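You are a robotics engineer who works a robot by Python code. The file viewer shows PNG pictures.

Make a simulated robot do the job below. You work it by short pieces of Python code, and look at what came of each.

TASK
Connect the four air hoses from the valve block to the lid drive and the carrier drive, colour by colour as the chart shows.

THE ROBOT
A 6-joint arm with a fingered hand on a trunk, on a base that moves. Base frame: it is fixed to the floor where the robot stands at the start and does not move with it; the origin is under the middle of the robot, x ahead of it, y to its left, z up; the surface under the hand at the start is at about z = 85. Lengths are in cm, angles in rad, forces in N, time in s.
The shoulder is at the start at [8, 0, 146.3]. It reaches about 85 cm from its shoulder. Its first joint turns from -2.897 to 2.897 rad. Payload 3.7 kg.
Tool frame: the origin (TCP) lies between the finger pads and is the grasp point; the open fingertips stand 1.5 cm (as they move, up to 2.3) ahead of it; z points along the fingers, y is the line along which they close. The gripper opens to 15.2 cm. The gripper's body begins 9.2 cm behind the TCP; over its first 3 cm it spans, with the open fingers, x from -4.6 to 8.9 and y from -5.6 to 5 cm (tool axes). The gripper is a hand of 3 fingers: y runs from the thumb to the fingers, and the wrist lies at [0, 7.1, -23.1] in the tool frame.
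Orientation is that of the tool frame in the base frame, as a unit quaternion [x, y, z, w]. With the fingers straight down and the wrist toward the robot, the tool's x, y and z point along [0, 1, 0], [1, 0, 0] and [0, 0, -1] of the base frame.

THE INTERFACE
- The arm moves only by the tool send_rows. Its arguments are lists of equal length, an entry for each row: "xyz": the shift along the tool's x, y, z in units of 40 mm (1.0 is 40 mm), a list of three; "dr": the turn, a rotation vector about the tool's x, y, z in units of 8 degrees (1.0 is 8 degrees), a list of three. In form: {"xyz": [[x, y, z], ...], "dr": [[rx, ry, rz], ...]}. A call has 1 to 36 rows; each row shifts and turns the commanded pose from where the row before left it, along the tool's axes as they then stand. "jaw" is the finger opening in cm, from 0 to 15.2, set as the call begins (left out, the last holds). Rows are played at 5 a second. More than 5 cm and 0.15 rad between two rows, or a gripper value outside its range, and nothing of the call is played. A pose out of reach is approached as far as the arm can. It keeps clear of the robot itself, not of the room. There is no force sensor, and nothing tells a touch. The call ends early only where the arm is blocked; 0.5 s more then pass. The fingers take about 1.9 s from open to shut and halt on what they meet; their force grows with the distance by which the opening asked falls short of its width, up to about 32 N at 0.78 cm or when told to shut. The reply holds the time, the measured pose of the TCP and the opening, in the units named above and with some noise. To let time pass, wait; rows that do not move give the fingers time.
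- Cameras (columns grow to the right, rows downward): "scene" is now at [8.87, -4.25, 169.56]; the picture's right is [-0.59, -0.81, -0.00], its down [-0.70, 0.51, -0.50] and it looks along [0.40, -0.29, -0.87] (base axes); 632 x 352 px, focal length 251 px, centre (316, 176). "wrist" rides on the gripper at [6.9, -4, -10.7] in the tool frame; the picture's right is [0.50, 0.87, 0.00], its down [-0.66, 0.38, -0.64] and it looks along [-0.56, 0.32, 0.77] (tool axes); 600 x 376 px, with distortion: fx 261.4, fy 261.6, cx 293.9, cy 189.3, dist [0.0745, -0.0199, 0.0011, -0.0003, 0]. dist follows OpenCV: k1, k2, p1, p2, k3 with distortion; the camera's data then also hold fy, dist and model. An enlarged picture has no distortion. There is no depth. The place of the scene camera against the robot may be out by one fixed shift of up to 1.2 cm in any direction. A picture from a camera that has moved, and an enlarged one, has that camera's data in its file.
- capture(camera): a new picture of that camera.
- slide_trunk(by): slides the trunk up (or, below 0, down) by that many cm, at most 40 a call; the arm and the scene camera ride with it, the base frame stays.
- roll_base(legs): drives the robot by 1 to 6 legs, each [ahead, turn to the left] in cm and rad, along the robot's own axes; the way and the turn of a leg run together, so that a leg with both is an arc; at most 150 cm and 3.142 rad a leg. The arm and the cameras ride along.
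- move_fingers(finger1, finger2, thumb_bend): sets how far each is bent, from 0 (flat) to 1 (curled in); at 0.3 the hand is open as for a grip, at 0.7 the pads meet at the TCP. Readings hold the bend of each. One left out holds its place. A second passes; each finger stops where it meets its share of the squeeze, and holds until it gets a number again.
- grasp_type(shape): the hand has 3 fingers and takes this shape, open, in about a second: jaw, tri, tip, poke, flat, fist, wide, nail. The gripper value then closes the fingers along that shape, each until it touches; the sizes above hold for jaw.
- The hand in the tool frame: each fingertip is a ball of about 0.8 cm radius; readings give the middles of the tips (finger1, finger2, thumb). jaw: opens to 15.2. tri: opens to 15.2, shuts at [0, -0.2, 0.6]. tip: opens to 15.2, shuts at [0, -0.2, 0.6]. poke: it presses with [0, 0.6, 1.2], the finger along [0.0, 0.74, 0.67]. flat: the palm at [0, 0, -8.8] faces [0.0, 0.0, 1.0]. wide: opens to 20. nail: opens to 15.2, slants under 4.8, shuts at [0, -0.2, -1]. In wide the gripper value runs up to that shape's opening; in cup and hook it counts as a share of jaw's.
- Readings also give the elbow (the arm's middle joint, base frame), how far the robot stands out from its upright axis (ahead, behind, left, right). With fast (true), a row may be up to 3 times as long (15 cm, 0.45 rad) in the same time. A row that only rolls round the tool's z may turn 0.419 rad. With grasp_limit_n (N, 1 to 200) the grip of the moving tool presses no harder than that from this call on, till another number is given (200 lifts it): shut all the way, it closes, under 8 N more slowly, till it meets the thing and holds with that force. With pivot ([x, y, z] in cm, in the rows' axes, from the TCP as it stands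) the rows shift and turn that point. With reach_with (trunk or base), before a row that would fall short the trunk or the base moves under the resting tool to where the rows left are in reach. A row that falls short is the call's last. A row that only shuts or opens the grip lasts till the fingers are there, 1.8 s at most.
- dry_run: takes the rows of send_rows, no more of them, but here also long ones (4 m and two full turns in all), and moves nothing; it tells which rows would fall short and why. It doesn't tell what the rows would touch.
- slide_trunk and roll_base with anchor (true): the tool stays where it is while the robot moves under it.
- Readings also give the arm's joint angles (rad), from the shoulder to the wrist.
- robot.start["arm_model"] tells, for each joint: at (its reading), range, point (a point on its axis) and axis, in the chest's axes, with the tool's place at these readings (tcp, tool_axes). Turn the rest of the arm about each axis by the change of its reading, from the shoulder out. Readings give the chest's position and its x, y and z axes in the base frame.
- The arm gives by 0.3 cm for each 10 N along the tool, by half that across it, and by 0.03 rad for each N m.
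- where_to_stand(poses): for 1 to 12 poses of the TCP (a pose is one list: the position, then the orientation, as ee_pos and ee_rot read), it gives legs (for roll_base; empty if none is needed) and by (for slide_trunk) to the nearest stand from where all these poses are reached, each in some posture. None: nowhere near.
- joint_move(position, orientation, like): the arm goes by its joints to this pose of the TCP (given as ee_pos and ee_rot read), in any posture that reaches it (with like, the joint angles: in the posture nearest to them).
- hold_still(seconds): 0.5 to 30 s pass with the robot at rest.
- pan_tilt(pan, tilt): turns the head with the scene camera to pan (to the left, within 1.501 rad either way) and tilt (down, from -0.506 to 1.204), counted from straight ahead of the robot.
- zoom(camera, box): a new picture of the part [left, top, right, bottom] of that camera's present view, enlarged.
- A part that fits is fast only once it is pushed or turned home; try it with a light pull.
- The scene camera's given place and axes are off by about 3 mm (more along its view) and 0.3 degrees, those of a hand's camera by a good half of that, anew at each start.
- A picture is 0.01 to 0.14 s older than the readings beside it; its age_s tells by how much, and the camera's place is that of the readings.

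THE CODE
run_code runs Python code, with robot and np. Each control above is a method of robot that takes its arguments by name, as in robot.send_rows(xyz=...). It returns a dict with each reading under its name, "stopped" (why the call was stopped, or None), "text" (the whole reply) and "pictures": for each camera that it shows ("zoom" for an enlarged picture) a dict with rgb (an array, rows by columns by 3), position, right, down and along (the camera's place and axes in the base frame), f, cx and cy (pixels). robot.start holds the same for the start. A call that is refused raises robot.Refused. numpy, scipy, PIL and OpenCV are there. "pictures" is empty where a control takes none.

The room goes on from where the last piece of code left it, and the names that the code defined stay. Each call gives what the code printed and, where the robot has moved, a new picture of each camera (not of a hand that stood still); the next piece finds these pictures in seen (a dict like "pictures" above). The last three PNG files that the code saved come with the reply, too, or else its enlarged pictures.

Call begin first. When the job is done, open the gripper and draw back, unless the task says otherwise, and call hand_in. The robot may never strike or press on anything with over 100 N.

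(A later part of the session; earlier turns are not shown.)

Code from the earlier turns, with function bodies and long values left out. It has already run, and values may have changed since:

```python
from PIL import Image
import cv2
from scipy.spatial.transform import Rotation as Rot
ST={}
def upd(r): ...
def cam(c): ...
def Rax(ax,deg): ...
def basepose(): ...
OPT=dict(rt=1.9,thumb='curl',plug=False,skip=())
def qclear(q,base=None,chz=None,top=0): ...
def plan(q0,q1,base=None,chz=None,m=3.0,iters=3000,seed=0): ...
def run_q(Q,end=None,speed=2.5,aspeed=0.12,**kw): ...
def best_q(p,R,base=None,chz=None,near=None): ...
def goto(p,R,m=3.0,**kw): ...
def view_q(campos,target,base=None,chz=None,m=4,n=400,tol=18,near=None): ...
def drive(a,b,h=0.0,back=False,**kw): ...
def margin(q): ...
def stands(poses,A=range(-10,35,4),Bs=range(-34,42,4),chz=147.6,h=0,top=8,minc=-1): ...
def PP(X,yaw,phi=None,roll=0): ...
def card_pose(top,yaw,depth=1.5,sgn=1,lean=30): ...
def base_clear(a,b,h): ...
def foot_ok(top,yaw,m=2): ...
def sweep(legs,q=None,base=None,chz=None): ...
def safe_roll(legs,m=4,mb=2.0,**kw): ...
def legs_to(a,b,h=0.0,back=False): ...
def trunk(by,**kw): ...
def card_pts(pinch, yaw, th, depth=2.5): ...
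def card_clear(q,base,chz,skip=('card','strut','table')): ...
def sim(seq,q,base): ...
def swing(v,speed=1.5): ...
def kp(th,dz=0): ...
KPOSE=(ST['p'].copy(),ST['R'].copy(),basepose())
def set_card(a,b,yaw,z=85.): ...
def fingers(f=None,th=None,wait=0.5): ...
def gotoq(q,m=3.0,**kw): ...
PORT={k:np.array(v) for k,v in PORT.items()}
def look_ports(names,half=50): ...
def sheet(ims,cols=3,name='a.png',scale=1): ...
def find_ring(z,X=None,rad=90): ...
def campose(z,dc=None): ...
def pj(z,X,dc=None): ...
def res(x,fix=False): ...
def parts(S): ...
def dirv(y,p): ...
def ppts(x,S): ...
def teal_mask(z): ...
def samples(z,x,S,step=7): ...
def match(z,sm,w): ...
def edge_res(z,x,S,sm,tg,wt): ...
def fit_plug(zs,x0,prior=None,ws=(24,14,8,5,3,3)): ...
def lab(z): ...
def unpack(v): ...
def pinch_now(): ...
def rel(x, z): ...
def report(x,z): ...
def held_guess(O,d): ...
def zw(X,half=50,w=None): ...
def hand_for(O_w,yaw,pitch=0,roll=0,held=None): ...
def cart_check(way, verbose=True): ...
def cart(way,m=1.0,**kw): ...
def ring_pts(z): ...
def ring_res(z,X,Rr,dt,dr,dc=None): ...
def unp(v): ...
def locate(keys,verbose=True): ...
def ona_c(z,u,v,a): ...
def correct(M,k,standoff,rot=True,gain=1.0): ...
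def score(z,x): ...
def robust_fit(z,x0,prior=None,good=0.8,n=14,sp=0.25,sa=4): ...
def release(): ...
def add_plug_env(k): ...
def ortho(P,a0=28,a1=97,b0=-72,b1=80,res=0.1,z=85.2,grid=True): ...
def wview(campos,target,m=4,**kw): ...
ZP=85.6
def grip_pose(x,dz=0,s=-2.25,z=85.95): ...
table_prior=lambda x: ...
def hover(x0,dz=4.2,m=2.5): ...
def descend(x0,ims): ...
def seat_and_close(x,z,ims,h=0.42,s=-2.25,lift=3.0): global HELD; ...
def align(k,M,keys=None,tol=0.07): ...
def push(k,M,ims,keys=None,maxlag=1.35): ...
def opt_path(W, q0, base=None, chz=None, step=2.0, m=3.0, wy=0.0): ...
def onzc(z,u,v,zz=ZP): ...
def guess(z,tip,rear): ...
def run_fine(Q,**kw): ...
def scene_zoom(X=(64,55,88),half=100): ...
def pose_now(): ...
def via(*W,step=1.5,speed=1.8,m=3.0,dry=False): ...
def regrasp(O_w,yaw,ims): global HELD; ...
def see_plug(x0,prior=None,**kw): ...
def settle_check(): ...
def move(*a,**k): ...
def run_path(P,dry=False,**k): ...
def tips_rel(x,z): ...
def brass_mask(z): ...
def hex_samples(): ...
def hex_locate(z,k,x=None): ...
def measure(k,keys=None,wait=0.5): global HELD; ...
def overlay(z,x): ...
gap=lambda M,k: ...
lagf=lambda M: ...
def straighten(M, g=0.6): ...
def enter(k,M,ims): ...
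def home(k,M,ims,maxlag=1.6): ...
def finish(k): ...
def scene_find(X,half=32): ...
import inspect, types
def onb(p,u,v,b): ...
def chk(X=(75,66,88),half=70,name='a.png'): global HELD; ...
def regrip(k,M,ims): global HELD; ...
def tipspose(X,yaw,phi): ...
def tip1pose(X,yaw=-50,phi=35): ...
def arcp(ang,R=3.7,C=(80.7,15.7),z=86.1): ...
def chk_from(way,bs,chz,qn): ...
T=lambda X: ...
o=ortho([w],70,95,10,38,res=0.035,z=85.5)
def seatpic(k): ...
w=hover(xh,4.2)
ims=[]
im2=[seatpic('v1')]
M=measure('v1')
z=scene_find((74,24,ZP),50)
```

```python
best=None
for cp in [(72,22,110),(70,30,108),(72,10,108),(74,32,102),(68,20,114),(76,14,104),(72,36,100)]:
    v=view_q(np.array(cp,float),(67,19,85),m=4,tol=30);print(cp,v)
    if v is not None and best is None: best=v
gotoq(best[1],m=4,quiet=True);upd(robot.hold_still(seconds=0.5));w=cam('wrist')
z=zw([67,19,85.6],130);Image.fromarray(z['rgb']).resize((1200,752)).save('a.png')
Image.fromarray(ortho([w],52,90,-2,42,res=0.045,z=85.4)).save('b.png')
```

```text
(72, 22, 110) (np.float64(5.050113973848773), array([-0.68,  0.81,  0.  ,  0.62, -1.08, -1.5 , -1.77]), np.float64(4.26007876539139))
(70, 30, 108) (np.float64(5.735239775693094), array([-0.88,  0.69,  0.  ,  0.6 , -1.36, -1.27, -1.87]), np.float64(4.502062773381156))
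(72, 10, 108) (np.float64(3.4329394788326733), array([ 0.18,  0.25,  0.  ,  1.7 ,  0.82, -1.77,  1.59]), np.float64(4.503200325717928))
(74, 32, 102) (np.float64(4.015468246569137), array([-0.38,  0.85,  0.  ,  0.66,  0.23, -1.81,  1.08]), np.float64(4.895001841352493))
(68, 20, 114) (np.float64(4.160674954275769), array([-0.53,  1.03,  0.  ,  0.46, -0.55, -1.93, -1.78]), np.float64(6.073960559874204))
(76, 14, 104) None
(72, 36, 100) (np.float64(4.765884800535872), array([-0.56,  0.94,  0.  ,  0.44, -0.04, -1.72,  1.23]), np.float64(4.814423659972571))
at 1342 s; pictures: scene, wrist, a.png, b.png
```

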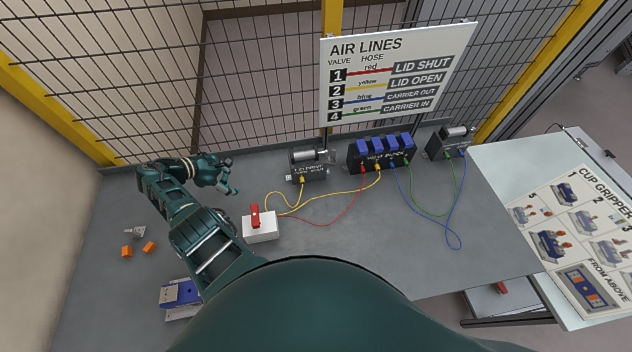

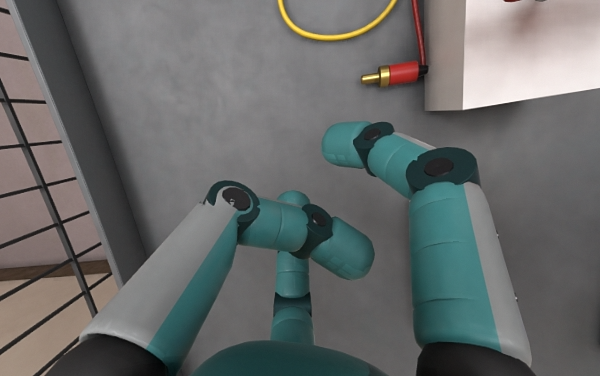

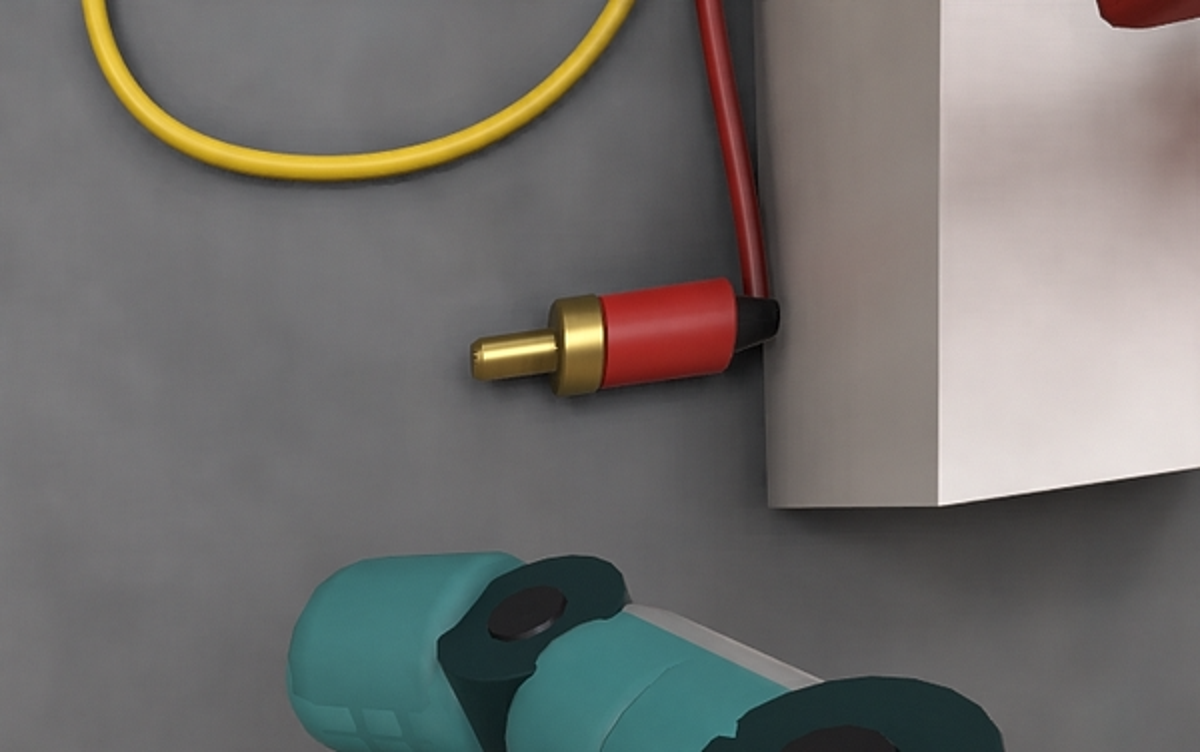

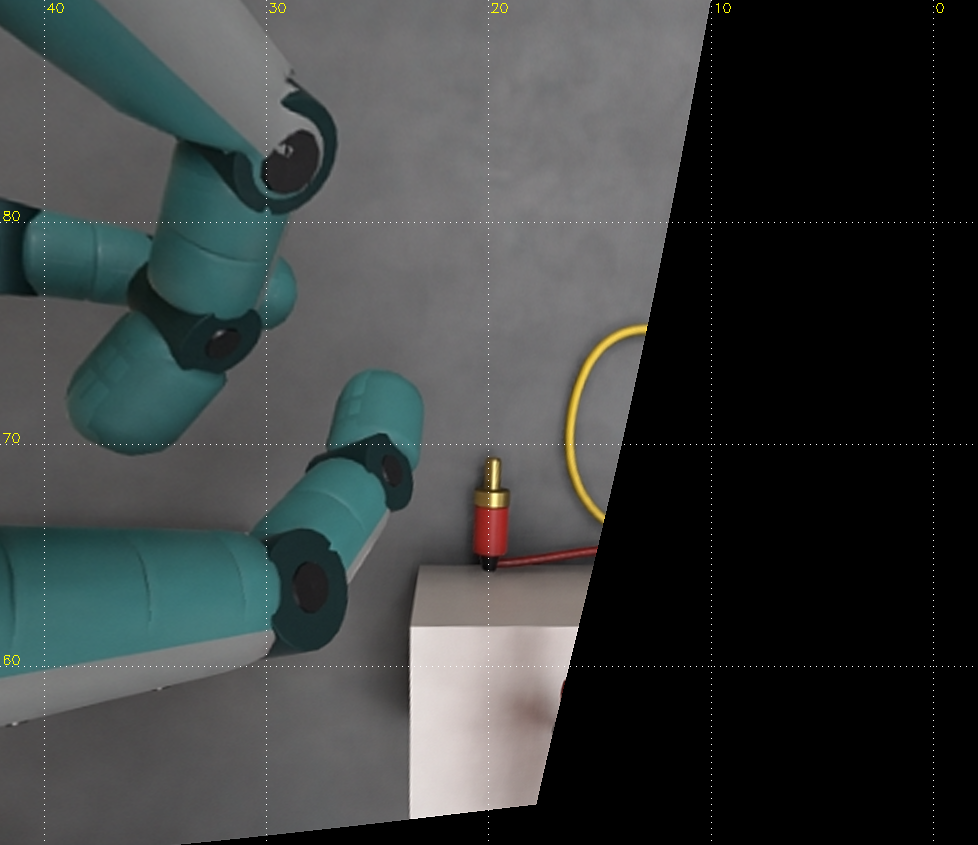

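```python
s=scene_zoom((64,-6,85),90)
Image.fromarray(ortho([s],45,85,-41,25,res=0.055,z=85.05)).save('a.png')
```

```text
at 1342 s; pictures: a.png
```

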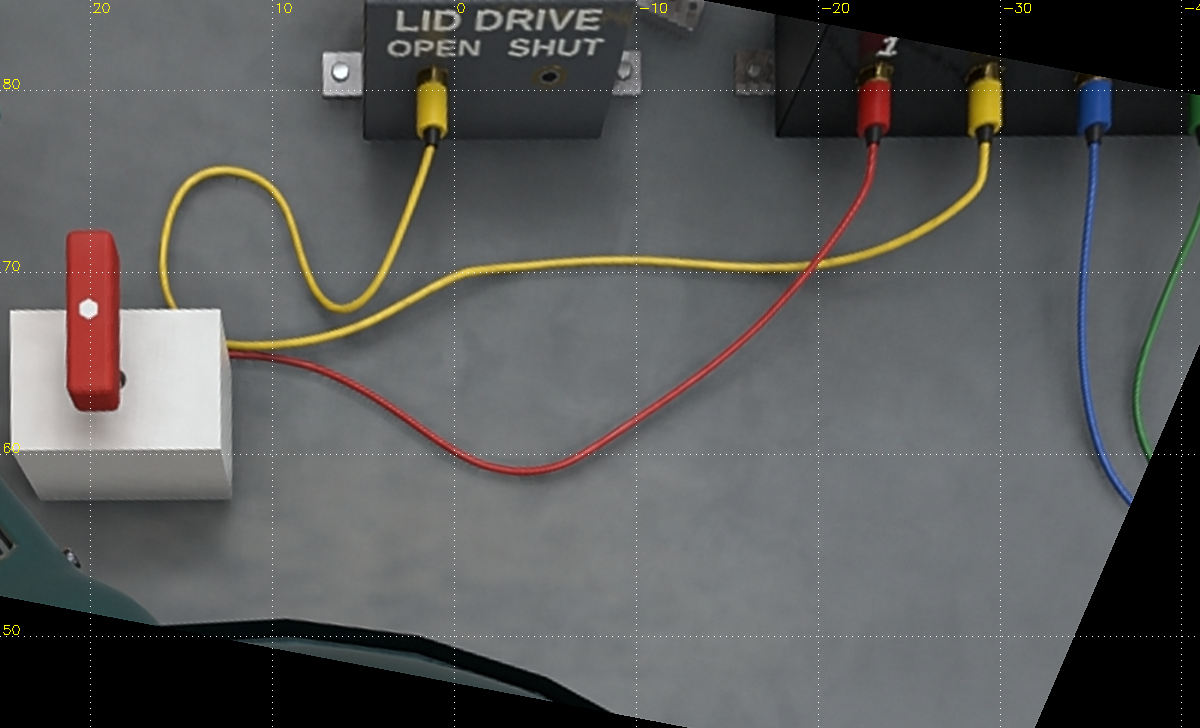

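```python
fingers(0.70,wait=0);OPT.update(rt=0.85)
trunk(147.4-basepose()[1])
way=[tipspose([62.5,-5,90],-90,32),tipspose([62.5,-5,86.05],-92,32),tipspose([57,-6.5,86.05],-105,34),tipspose([53.5,-11,86.05],-115,36),tipspose([51,-17,86.05],-115,36)]
q=best_q(*way[0]);print(q,qclear(q,top=3));OPT['skip']=('table',);chk_from(way,*basepose(),q);OPT['skip']=()
gotoq(q,m=3,quiet=True)
move(*way[1],step=0.8,quiet=True);ims=[cam('wrist')['rgb']];print(ST['r']['fingertips'],ST['p']-ST['cp'])
move(*way[2],step=0.7,astep=0.05,quiet=True);ims.append(cam('wrist')['rgb']);sheet(ims,2)
```

```text
bend [0.7, 0.7, 1.0] [[0.79, 0.55, 0.61], [-0.76, 0.49, 0.54], [0.01, 2.84, -4.12]]
t 1343.8 p [ 74.36  24.68 100.75] cmd [ 74.36  24.68 100.75] rot err deg 0.0 open 3.93 q [-0.69  0.81  0.    0.63 -1.07 -1.5  -1.77] base [17.08  7.01] -0.041 chestz 147.3 stopped None
[ 0.09  0.23  0.    1.43  0.14 -1.67  1.45] [(4.31, 'table', 'f1'), (4.66, 'p_open', 'cam'), (5.01, 'lid', 'cam')]
0.33 (1.23, 'p_open', 'cam')
[[0.81, 0.42, 0.62], [-0.76, 0.49, 0.54], [-0.01, 2.86, -4.13]] [-0.09 -0.14  0.01]
at 1357 s; pictures: scene, wrist, a.png
```

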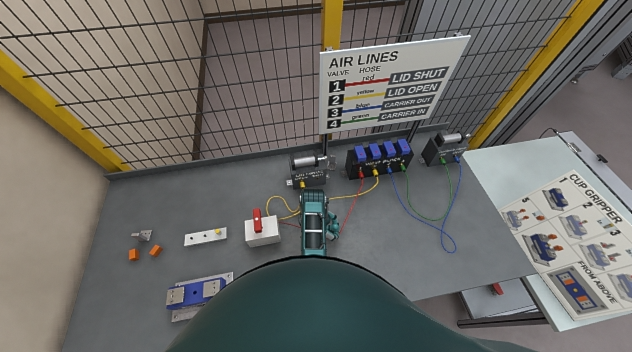

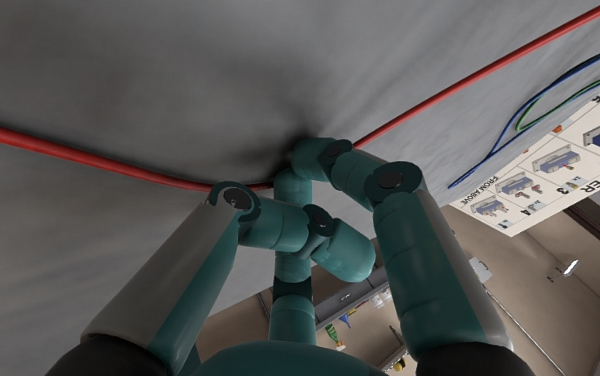

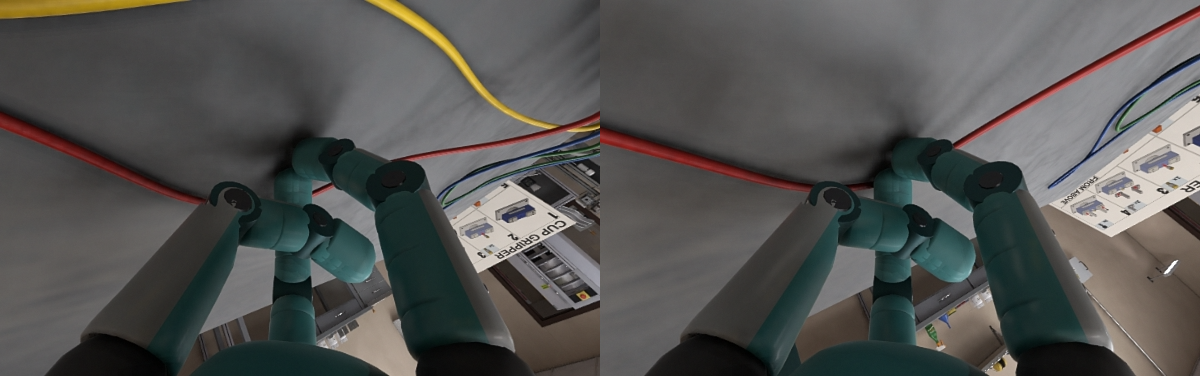

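```python
ims=[]
for P in way[3:]:
    move(*P,step=0.7,astep=0.05,quiet=True);ims.append(scene_zoom((62,0,85),75)['rgb'])
sheet(ims,2,scale=1)
```

```text
at 1362 s; pictures: scene, wrist, a.png
```

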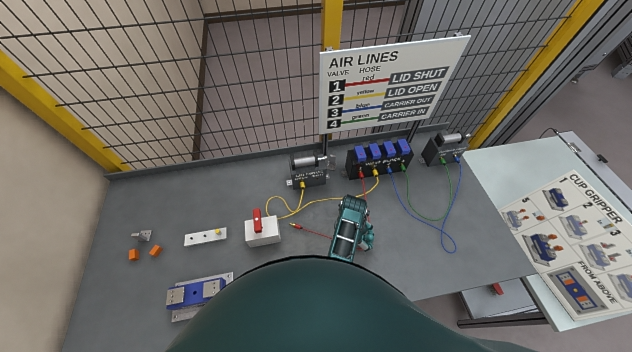

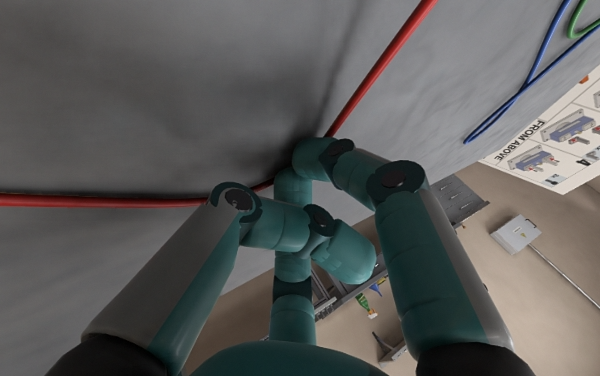

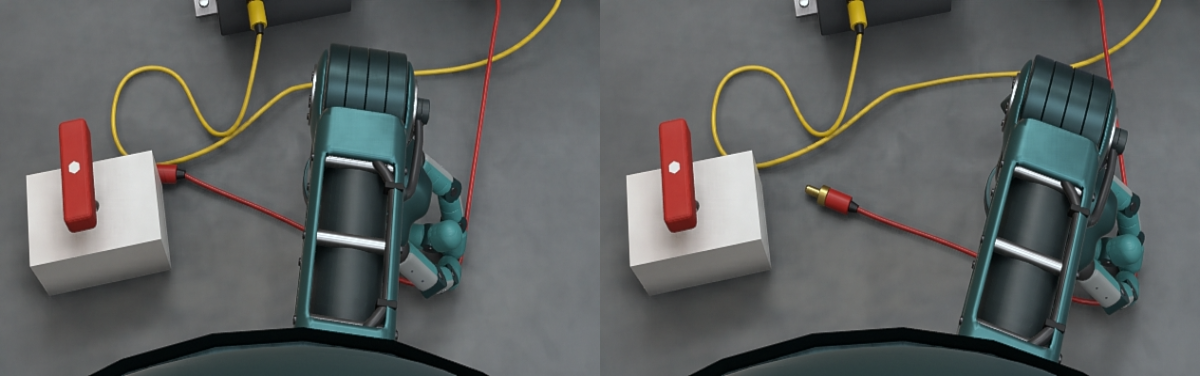

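```python
move(ST['cp']+[0.8,0.8,0.15],step=0.5,quiet=True)
cart([(ST['cp']+[1,1,5],ST['cR'])],m=-1,quiet=True)
fingers(0.615,wait=0.5);OPT.update(rt=2.6)
z=scene_find((61,5,ZP),26)
```

```text
path ok: margin 0.25 (1.76, 'table', 'f1') end q [ 0.39  0.13  0.    1.59  0.07 -1.72  1.59] 5 rows
bend [0.61, 0.61, 1.0] [[2.11, 1.34, 0.65], [-2.24, 1.32, 0.58], [-0.04, 2.95, -3.95]]
at 1366 s; pictures: scene, wrist, a.png
```

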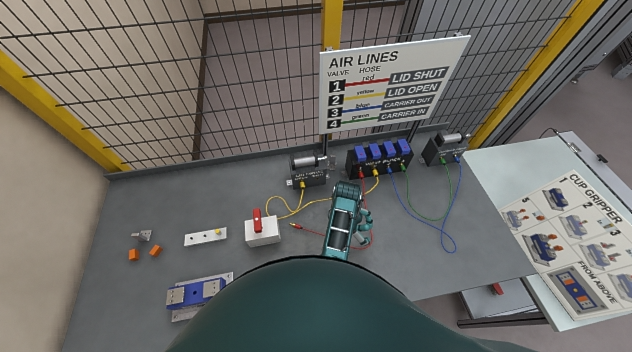

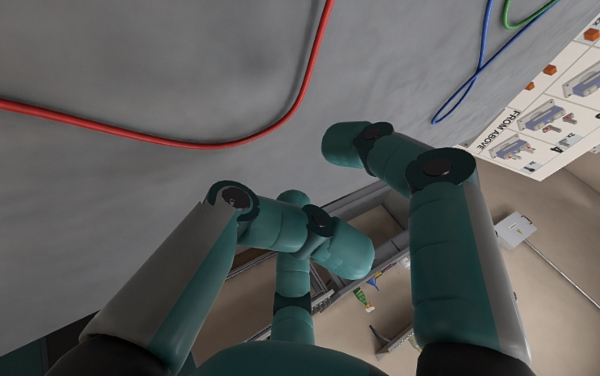

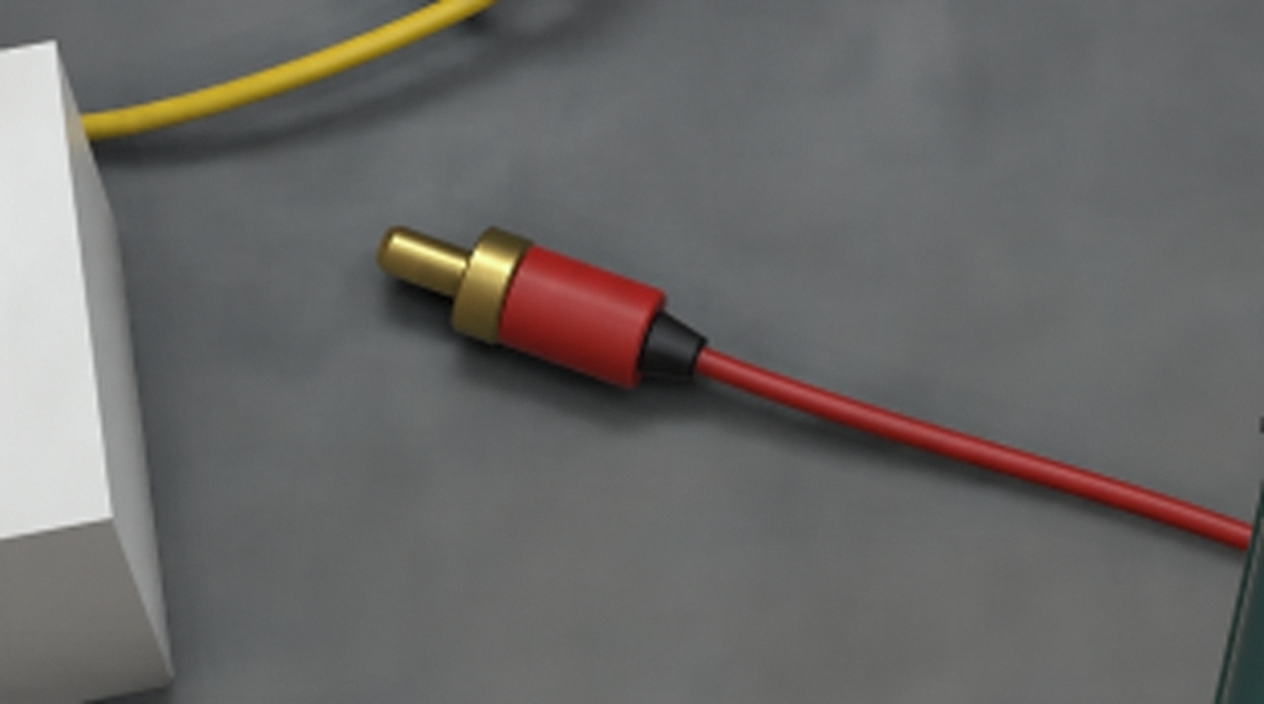

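```python
xt=guess(z,(385/2,248/2),(700/2,360/2));print(xt,np.degrees(xt[3]))
for dz in (4.2,0):
    q=best_q(*grip_pose(xt,dz));print(q,margin(q),qclear(q,top=3))
w=hover(xt,4.2)
ims=[];x,z=descend(xt,ims);sheet(ims,2)
```

```text
len 5.034030115830724
[62.76  7.03 85.6   1.03  0.02] 59.00349415985713
[ 0.17  0.11  0.    1.59 -0.17 -1.76 -1.27] 0.21085709825831933 [(3.19, 'key', 'f1'), (4.67, 'table', 'f1'), (5.35, 'p_open', 'f2')]
[ 0.17  0.12  0.    1.41 -0.17 -1.6  -1.24] 0.3714789870473296 [(0.47, 'table', 'f1'), (3.19, 'key', 'f1'), (4.75, 'p_open', 'f2')]
t 1371.7 p [60.99  4.14 90.32] cmd [61.06  4.22 90.24] rot err deg 0.36 open 3.87 q [ 0.18  0.11  0.    1.6  -0.17 -1.77 -1.28] base [17.08  7.01] -0.041 chestz 147.3 stopped None
fit med 0.45 score 0.97 plug [62.28  7.37 85.58] yaw,pitch [59.07  1.37] | grip at s=-2.38 axis off (tool) [ 0.35 -2.29  4.21] lean 28.6 side -0.2
path ok: margin 0.24 (2.86, 'key', 'f1') end q [ 0.17  0.1   0.    1.54 -0.17 -1.7  -1.25] 3 rows
t 1373.5 p [60.48  4.43 88.52] cmd [60.59  4.55 88.54] rot err deg 0.22 open 3.87 q [ 0.17  0.1   0.    1.54 -0.17 -1.7  -1.26] base [17.08  7.01] -0.041 chestz 147.3 stopped None
fit med 0.46 score 0.90 plug [62.46  7.42 85.73] yaw,pitch [58.79  1.44] | grip at s=-2.55 axis off (tool) [-0.22 -0.54  0.99] lean 28.6 side -0.3
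at 1375 s; pictures: scene, wrist, a.png
```

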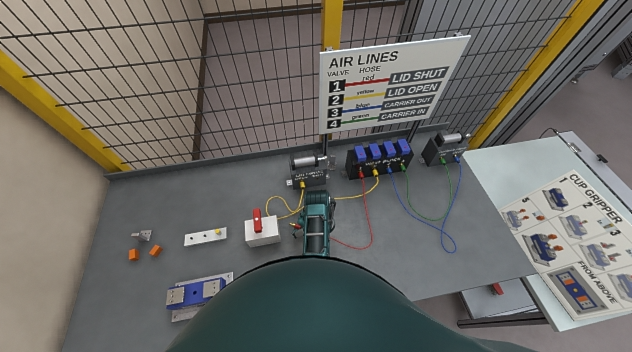

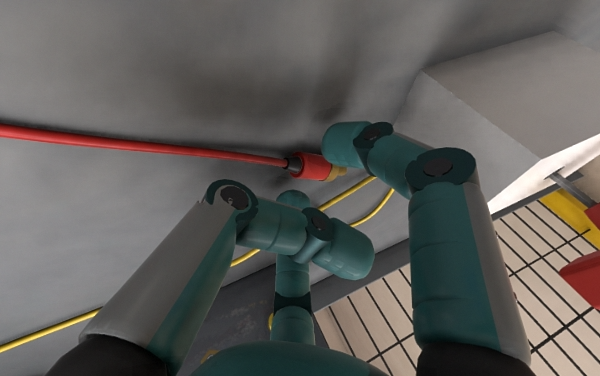

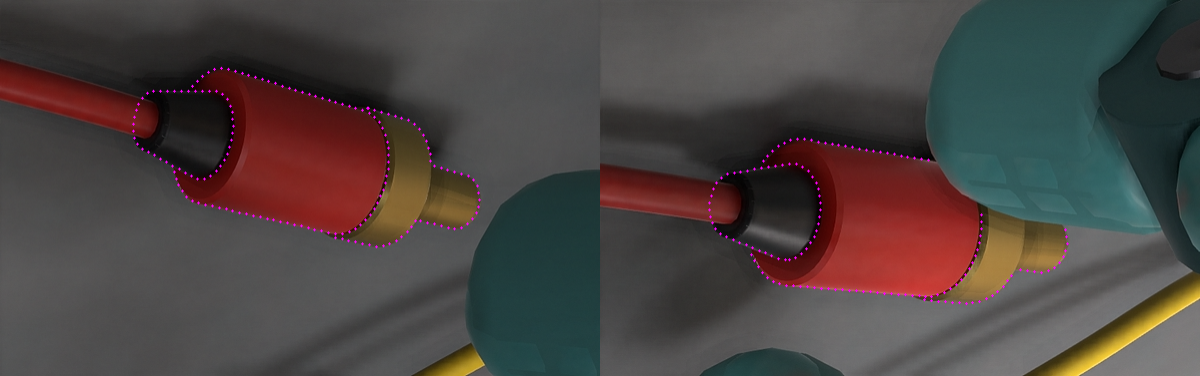

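```python
ims=[];x,z=seat_and_close(x,z,ims,h=0.33,s=-2.15)
cart([hand_for([65,3,91],45,8),hand_for([68,-3,91.5],20,8),hand_for([73.6,-9,90.3],0,0)],quiet=True)
M=measure('shut');ims.append(overlay(M['z'],M['x']));sheet(ims,3)
```

```text
fit med 0.35 score 0.90 plug [62.35  7.27 85.53] yaw,pitch [58.83  1.18] | grip at s=-2.10 axis off (tool) [ 0.   -0.17  0.3 ] lean 28.8 side -0.4
bend [0.64, 0.67, 1.0] [[1.64, 1.06, 0.52], [-1.24, 0.86, 0.32], [0.05, 3.05, -3.92]]
bend [0.66, 0.67, 1.0] [[1.4, 0.84, 0.72], [-1.25, 0.72, 0.73], [0.05, 3.05, -3.92]]
fit med 0.52 score 0.85 plug [62.47  6.97 85.53] yaw,pitch [50.76  1.44] | grip at s=-1.96 axis off (tool) [-0.03 -0.33  0.6 ] lean 28.5 side -8.5
fit med 0.51 score 0.90 plug [62.74  7.15 88.09] yaw,pitch [50.63  2.73] | grip at s=-2.00 axis off (tool) [-0.08 -0.39  0.73] lean 27.2 side -8.6
[[1.27, 0.75, 0.78], [-1.25, 0.72, 0.73], [0.04, 2.96, -4.01]]
path ok: margin 0.18 (1.98, 'lid', 'plug') end q [ 0.35  0.45  0.    1.13 -0.11 -1.78 -0.55] 16 rows
rings ['shut'] dt [0.01 0.04 0.01] res 0.007 
  fit 0.88 tip-port [-1.98 -4.81  0.12] gap 3.38 yaw,pitch [1.23 0.08] | s -2.00 off 0.88 lean 27.0 side -7.8 lag [ 0.11 -0.14  0.18]
at 1387 s; pictures: scene, wrist, a.png
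```

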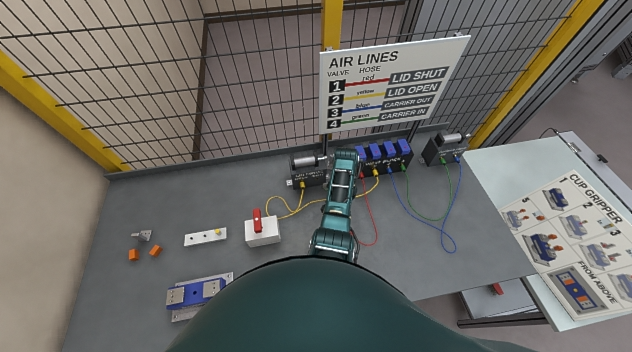

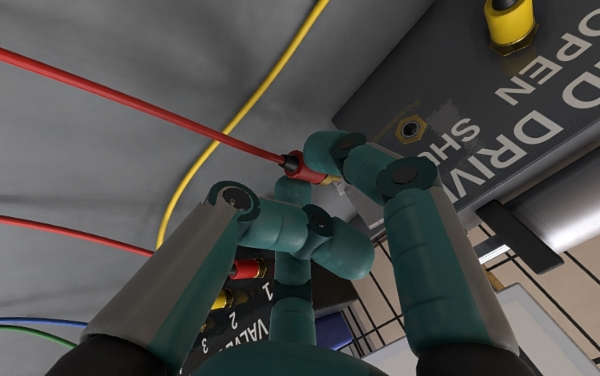

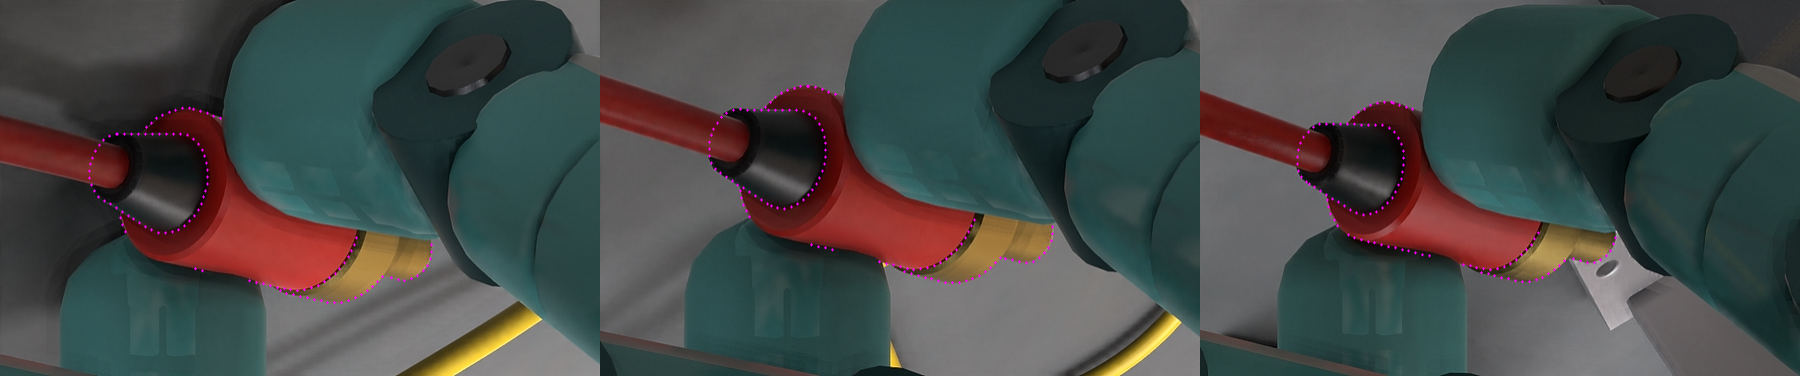

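```python
p0,R0=ST['cp'].copy(),ST['cR'].copy()
c=np.cross(M['d'],[1,0,0]);dR=Rot.from_rotvec(c).as_matrix();arm=M['tip']-(M['z']['tp']+M['dt'])
p=p0+arm-dR@arm+PORT['shut']-M['tip'];R=dR@R0
cart([(p+[-1.7,0,0],R)],m=0.5,quiet=True)
move(p+[-0.45,0,0],R,step=0.5,quiet=True);M=measure('shut');ims=[overlay(M['z'],M['x'])]
e=M['tip']-PORT['shut']
if np.linalg.norm(e[1:])>0.08 and 'hexpts' in M['z']:
    correct(M,'shut',0.35,rot=False,gain=0.8);M=measure('shut');ims.append(overlay(M['z'],M['x']))
sheet(ims,2)
```

```text
path ok: margin 0.14 (1.46, 'p_open', 'f1') end q [ 0.23  0.4   0.    1.21 -0.09 -1.82 -0.41] 5 rows
no rings
hex n=33 dt [ 0.06  0.01 -0.02] res 0.016 
  fit 0.88 tip-port [-0.41 -0.06 -0.03] gap 1.82 yaw,pitch [-0.15  0.55] | s -1.99 off 0.89 lean 26.6 side -7.6 lag [ 0.15 -0.19  0.12]
at 1389 s; pictures: scene, wrist, a.png
```

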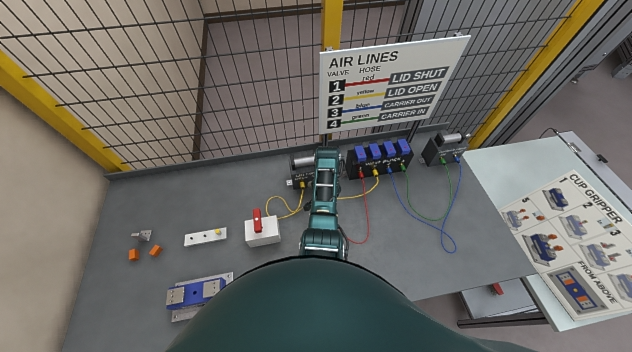

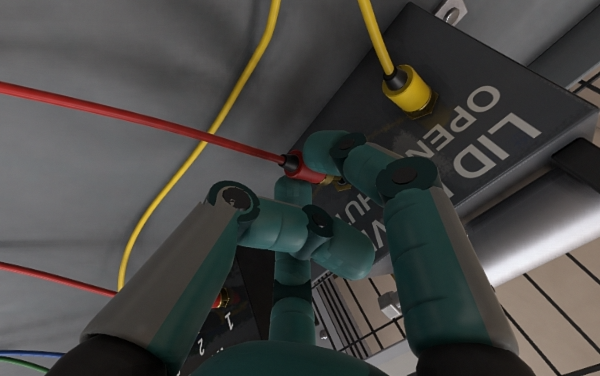

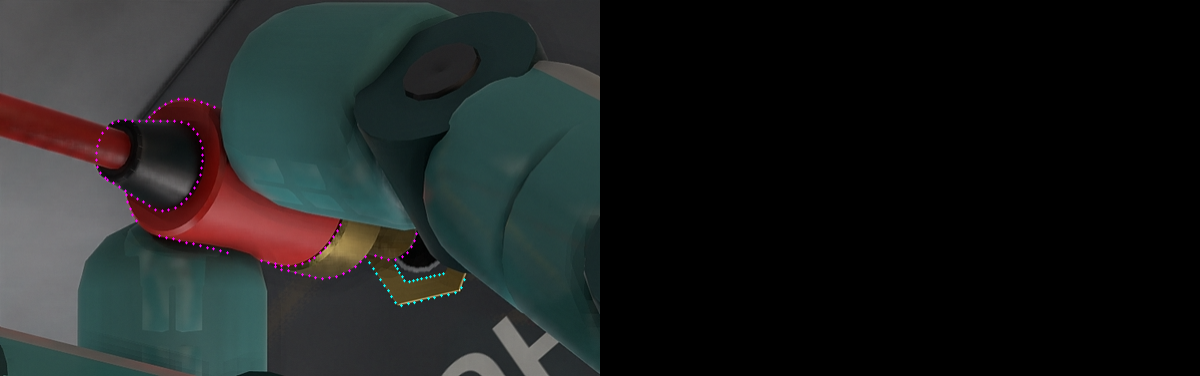

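```python
ims=[];M=enter('shut',M,ims);sheet(ims,2)
```

```text
no rings
hex n=35 dt [ 0.08  0.01 -0.02] res 0.022 
  fit 0.84 tip-port [0.21 0.   0.02] gap 1.19 yaw,pitch [-1.3  0.9] | s -1.97 off 0.88 lean 26.2 side -8.8 lag [ 0.08 -0.1   0.13]
no rings
hex n=36 dt [0.17 0.06 0.01] res 0.020 
  fit 0.88 tip-port [ 0.52 -0.04 -0.05] gap 0.88 yaw,pitch [-1.28  2.89] | s -1.93 off 0.92 lean 24.0 side -8.7 lag [-0.1  -0.12 -0.04]
no rings
hex n=27 dt [ 0.12  0.06 -0.01] res 0.023 
  fit 0.84 tip-port [ 0.81 -0.01 -0.  ] gap 0.59 yaw,pitch [-0.08  2.03] | s -1.92 off 0.98 lean 24.8 side -7.5 lag [-0.13 -0.11  0.04]
at 1393 s; pictures: scene, wrist, a.png
```

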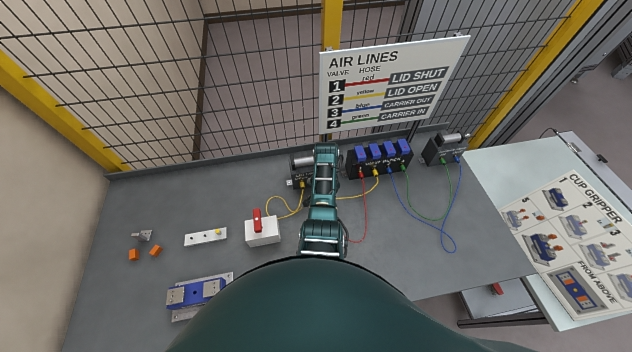

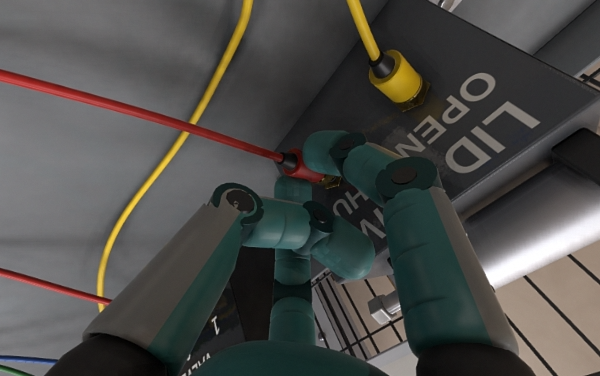

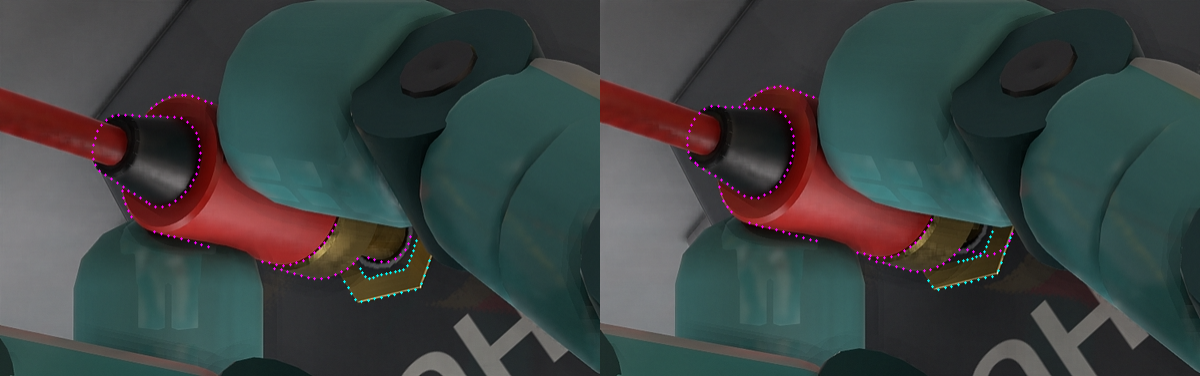

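```python
ims=[];M=regrip('shut',M,ims);M=home('shut',M,ims,maxlag=1.25)
im2=[seatpic('shut')]
move(ST['cp']+[-0.45,0,0],step=0.2,quiet=True);M=measure('shut');im2.append(seatpic('shut'))
move(ST['cp']+[0.45,0,0],step=0.2,quiet=True)
Image.fromarray(np.hstack(im2)).save('a.png')
```

```text
bend [0.64, 0.64, 1.0] [[1.69, 0.99, 0.65], [-1.67, 1.05, 0.6], [0.02, 2.96, -3.94]]
no rings
hex n=32 dt [ 0.24  0.13 -0.02] res 0.021 
  fit 0.90 tip-port [ 0.85 -0.02 -0.02] gap 0.55 yaw,pitch [0.95 2.93] | s -1.61 off 1.00 lean 24.1 side -6.5 lag [ 0.24 -0.15 -0.01]
bend [0.64, 0.64, 1.0] [[1.69, 0.99, 0.65], [-1.67, 1.05, 0.6], [-0.05, 3.04, -3.87]]
fit med 0.47 score 0.92 plug [76.33 -4.19 90.22] yaw,pitch [0.79 2.68] | grip at s=-2.16 axis off (tool) [ 0.02 -0.03  0.06] lean 27.4 side 0.6
bend [0.66, 0.67, 1.0] [[1.26, 0.7, 0.69], [-1.21, 0.72, 0.68], [0.05, 2.96, -3.98]]
no rings
hex n=24 dt [0.11 0.03 0.05] res 0.020 
  fit 0.89 tip-port [0.76 0.01 0.04] gap 0.64 yaw,pitch [0.99 4.71] | s -2.16 off 0.21 lean 25.3 side 0.7 lag [ 0.12 -0.04  0.1 ]
[[1.26, 0.7, 0.69], [-1.21, 0.72, 0.68], [0.01, 3.0, -3.93]]
no rings
hex n=22 dt [0.14 0.08 0.  ] res 0.020 
  fit 0.92 tip-port [ 0.81 -0.04 -0.01] gap 0.59 yaw,pitch [1.1  3.81] | s -2.17 off 0.24 lean 26.1 side 0.8 lag [ 0.16 -0.13 -0.01]
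no rings
hex n=19 dt [0.05 0.01 0.  ] res 0.021 
  fit 0.91 tip-port [0.76 0.   0.01] gap 0.64 yaw,pitch [0.46 1.45] | s -2.15 off 0.25 lean 28.3 side 0.2 lag [-0.12 -0.07  0.07]
no rings
hex n=21 dt [-0.   -0.04 -0.04] res 0.022 
  fit 0.87 tip-port [0.8  0.01 0.01] gap 0.60 yaw,pitch [0.12 1.78] | s -2.10 off 0.23 lean 27.9 side -0.1 lag [-0.27 -0.07 -0.01]
no rings
hex n=20 dt [ 0.12  0.2  -0.  ] res 0.019 
  fit 0.89 tip-port [0.88 0.01 0.01] gap 0.52 yaw,pitch [0.18 2.09] | s -2.06 off 0.22 lean 27.5 side -0.0 lag [-0.4  -0.09 -0.08]
no rings
hex n=20 dt [0.06 0.04 0.06] res 0.022 
  fit 0.90 tip-port [0.8  0.12 0.1 ] gap 0.60 yaw,pitch [0.54 1.77] | s -2.04 off 0.22 lean 27.7 side 0.4 lag [-0.71 -0.01 -0.02]
no rings
hex n=21 dt [0.05 0.01 0.02] res 0.020 
  fit 0.86 tip-port [ 1.04 -0.01  0.  ] gap 0.36 yaw,pitch [-0.08  1.02] | s -2.07 off 0.25 lean 28.2 side -0.3 lag [-0.75 -0.08 -0.09]
no rings
hex not seen 
  fit 0.85 tip-port [ 1.33 -0.05  0.13] gap 0.07 yaw,pitch [-0.12  0.62] | s -2.06 off 0.23 lean 28.8 side -0.3 lag [-0.7  -0.13  0.01]
no rings
hex n=13 dt [0.1  0.06 0.05] res 0.029 
  fit 0.87 tip-port [ 1.46 -0.06 -0.02] gap -0.06 yaw,pitch [-0.04  0.5 ] | s -2.04 off 0.24 lean 28.7 side -0.2 lag [-0.75 -0.15 -0.13]
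no rings
hex not seen 
  fit 0.87 tip-port [ 1.38 -0.07  0.1 ] gap 0.02 yaw,pitch [0.1  0.47] | s -2.11 off 0.22 lean 29.4 side -0.2 lag [-0.11 -0.12  0.03]
no rings
hex not seen 
  fit 0.85 tip-port [ 1.38 -0.04  0.06] gap 0.03 yaw,pitch [0.15 0.52] | s -2.19 off 0.25 lean 29.5 side -0.3 lag [ 0.21 -0.08  0.02]
PULL TEST True gap 0.03 pull lag 0.21
no rings
hex not seen 
  fit 0.88 tip-port [ 1.28 -0.09 -0.  ] gap 0.12 yaw,pitch [0.77 0.48] | s -2.24 off 0.28 lean 29.7 side 0.5 lag [ 0.16 -0.16 -0.01]
at 1415 s; pictures: scene, wrist, a.png
```

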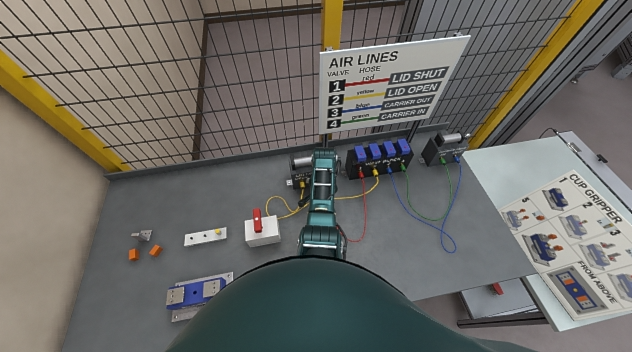

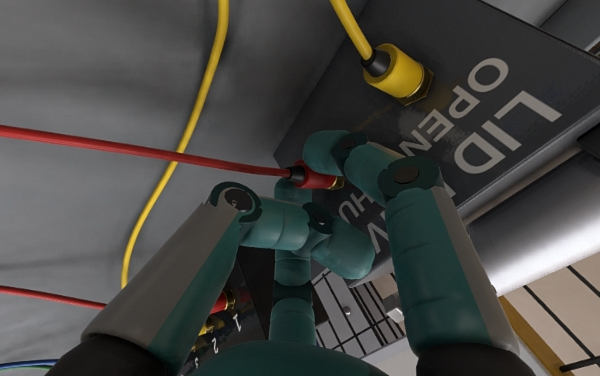

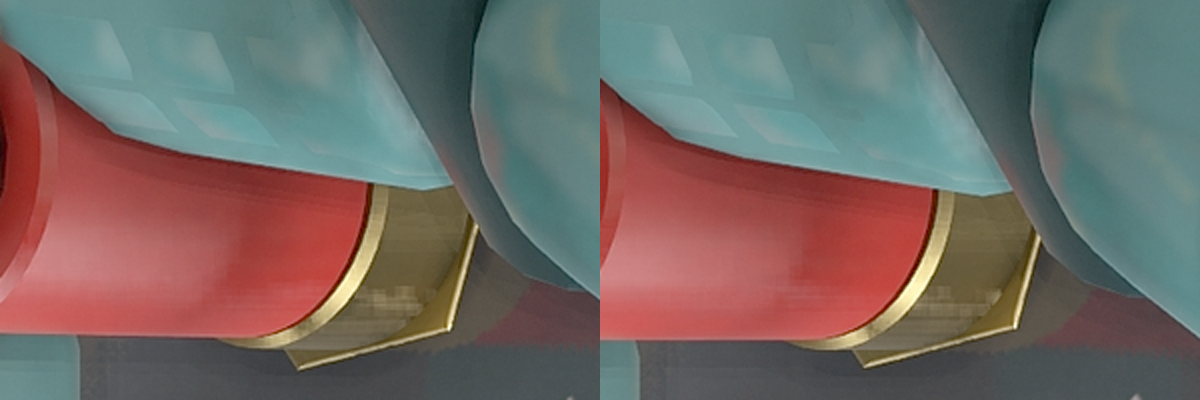

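```python
finish('shut')
cart([(ST['cp']+[-4,0,8],Rax('y',-16)@ST['cR'])],quiet=True)
gotoq([-0.75,0.5,0,2.0,0,-1.92,-1.0],m=4,quiet=True)
upd(robot.pan_tilt(pan=-0.5,tilt=1.05))
s0=cam('scene');s=scene_zoom((60,-28,85),130)
o=ortho([s0,s],30,90,-71,27,res=0.08,z=85.05)
P=lambda a,b:(int((27-b)/0.08),int((90-a)/0.08))
cv2.rectangle(o,P(65.8,-8.7),P(47,-35.7),(255,0,255),1);cv2.line(o,P(47,-1.2),P(47,-43.2),(255,0,255),2)
Image.fromarray(o).save('a.png');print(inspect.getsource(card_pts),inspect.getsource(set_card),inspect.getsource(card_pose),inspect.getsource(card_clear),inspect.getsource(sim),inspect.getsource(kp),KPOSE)
```

```text
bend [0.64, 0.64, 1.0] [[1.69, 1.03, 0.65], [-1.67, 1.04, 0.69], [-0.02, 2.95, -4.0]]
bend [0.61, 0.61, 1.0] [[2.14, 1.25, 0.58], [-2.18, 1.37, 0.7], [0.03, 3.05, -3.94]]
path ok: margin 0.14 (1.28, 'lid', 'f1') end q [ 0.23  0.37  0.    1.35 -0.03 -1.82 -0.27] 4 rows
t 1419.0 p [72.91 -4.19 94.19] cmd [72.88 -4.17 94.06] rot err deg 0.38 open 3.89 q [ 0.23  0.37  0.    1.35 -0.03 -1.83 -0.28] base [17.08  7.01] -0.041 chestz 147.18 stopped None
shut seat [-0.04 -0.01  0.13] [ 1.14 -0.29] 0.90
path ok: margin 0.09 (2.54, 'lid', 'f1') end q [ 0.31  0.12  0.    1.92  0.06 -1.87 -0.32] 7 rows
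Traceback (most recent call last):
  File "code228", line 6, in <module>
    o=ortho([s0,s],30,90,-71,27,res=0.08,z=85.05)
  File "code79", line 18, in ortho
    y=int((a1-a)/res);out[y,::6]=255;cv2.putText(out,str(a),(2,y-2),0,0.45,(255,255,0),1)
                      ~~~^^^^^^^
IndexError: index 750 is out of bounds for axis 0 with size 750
at 1428 s; pictures: scene, wrist, b.png
```

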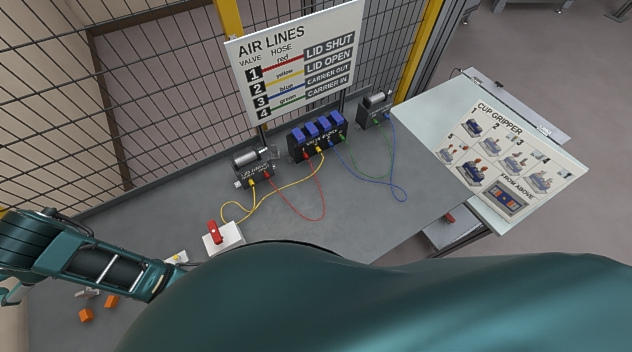

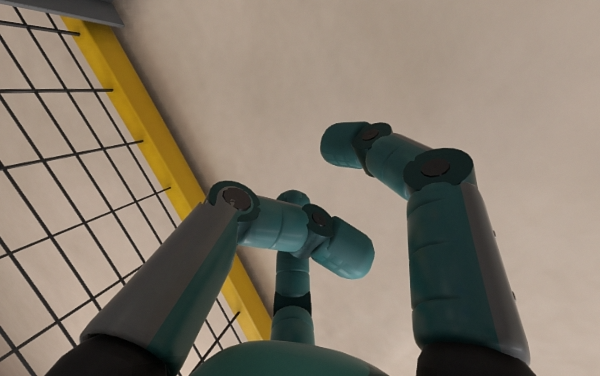

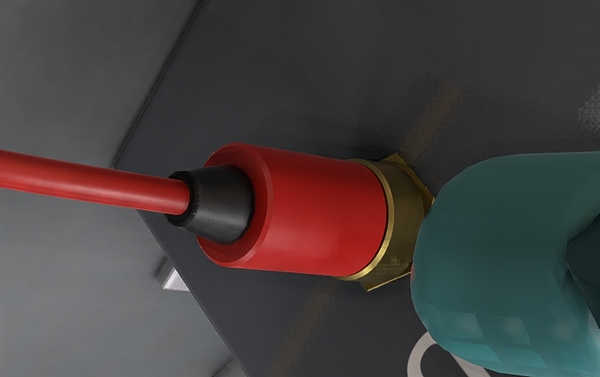

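```python
def hosemap(pics,name='a.png'):
    o=ortho(pics,29,90.5,-71,27,res=0.08,z=85.05)
    P=lambda a,b:(int((27-b)/0.08),int((90.5-a)/0.08))
    cv2.rectangle(o,P(65.8,-8.7),P(47,-35.7),(255,0,255),1);cv2.line(o,P(47,-1.2),P(47,-43.2),(255,0,255),2)
    Image.fromarray(o).save(name)
hosemap([s0,s])
print(KPOSE)
```

```text
(array([ 38.62, -91.73,  96.31]), array([[-0.99, -0.1 , -0.05],
       [-0.12,  0.86,  0.5 ],
       [-0.01,  0.5 , -0.86]]), ((np.float64(13.559552894738337), np.float64(-36.199268297781835), np.float64(-0.8468023718538009)), np.float64(135.95)))
at 1428 s; pictures: a.png
```

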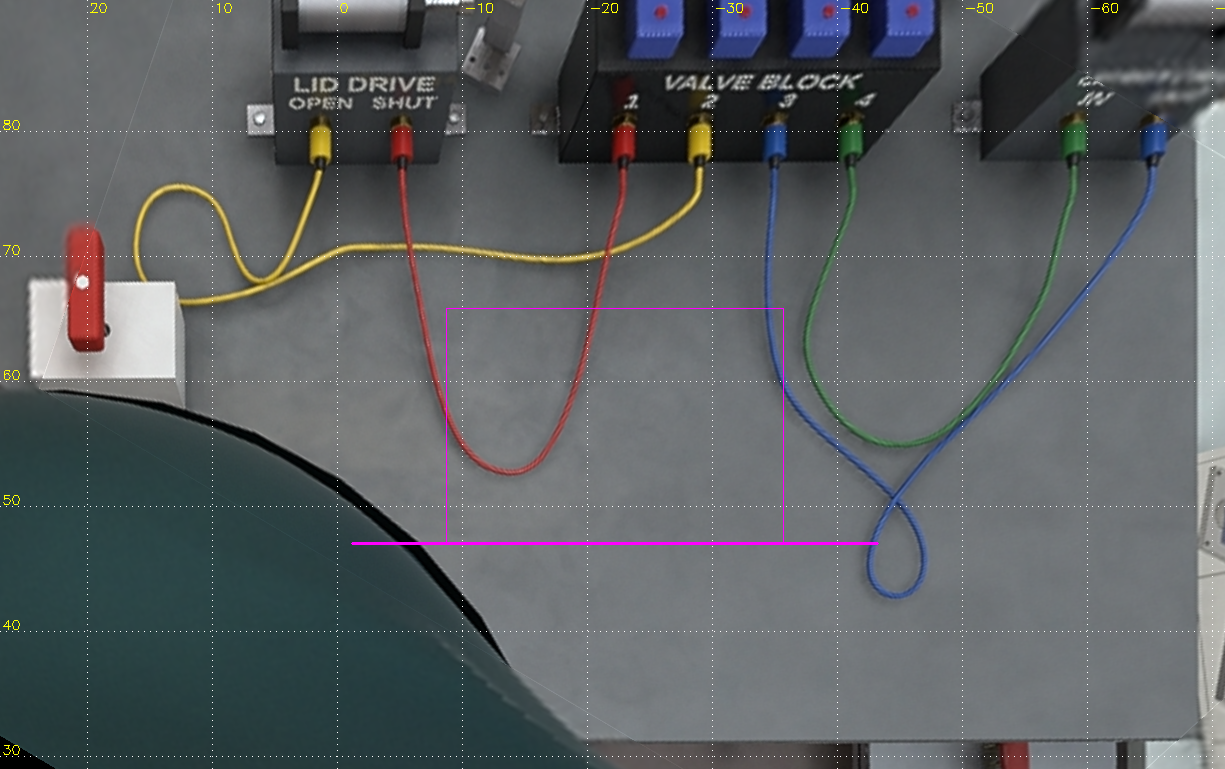

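```python
fingers(0.70,wait=0);OPT.update(rt=0.85)
way=[tipspose([59.8,-10.8,90],85,32),tipspose([59.8,-10.8,86.05],85,32),tipspose([60,-3,86.05],85,32),tipspose([62.3,2.5,86.05],70,32),tipspose([65,5.3,86.05],60,32)]
q=best_q(*way[0]);print(q,qclear(q,top=3));OPT['skip']=('table',);chk_from(way,*basepose(),q);OPT['skip']=()
gotoq(q,m=3,quiet=True)
move(*way[1],step=0.8,quiet=True);ims=[cam('wrist')['rgb']]
for P in way[2:4]:
    move(*P,step=0.7,astep=0.05,quiet=True);ims.append(cam('wrist')['rgb'])
sheet(ims,2)
```

```text
bend [0.7, 0.7, 1.0] [[0.8, 0.48, 0.62], [-0.79, 0.5, 0.67], [-0.06, 2.97, -4.02]]
[ 0.59  0.37  0.    1.22 -0.12 -1.52 -2.11] [(4.31, 'table', 'f1'), (9.49, 'p_shut', 'f2'), (10.42, 'p_v1', 'f2')]
0.41 (1.81, 'p_open', 'f2')
at 1445 s; pictures: scene, wrist, a.png
```

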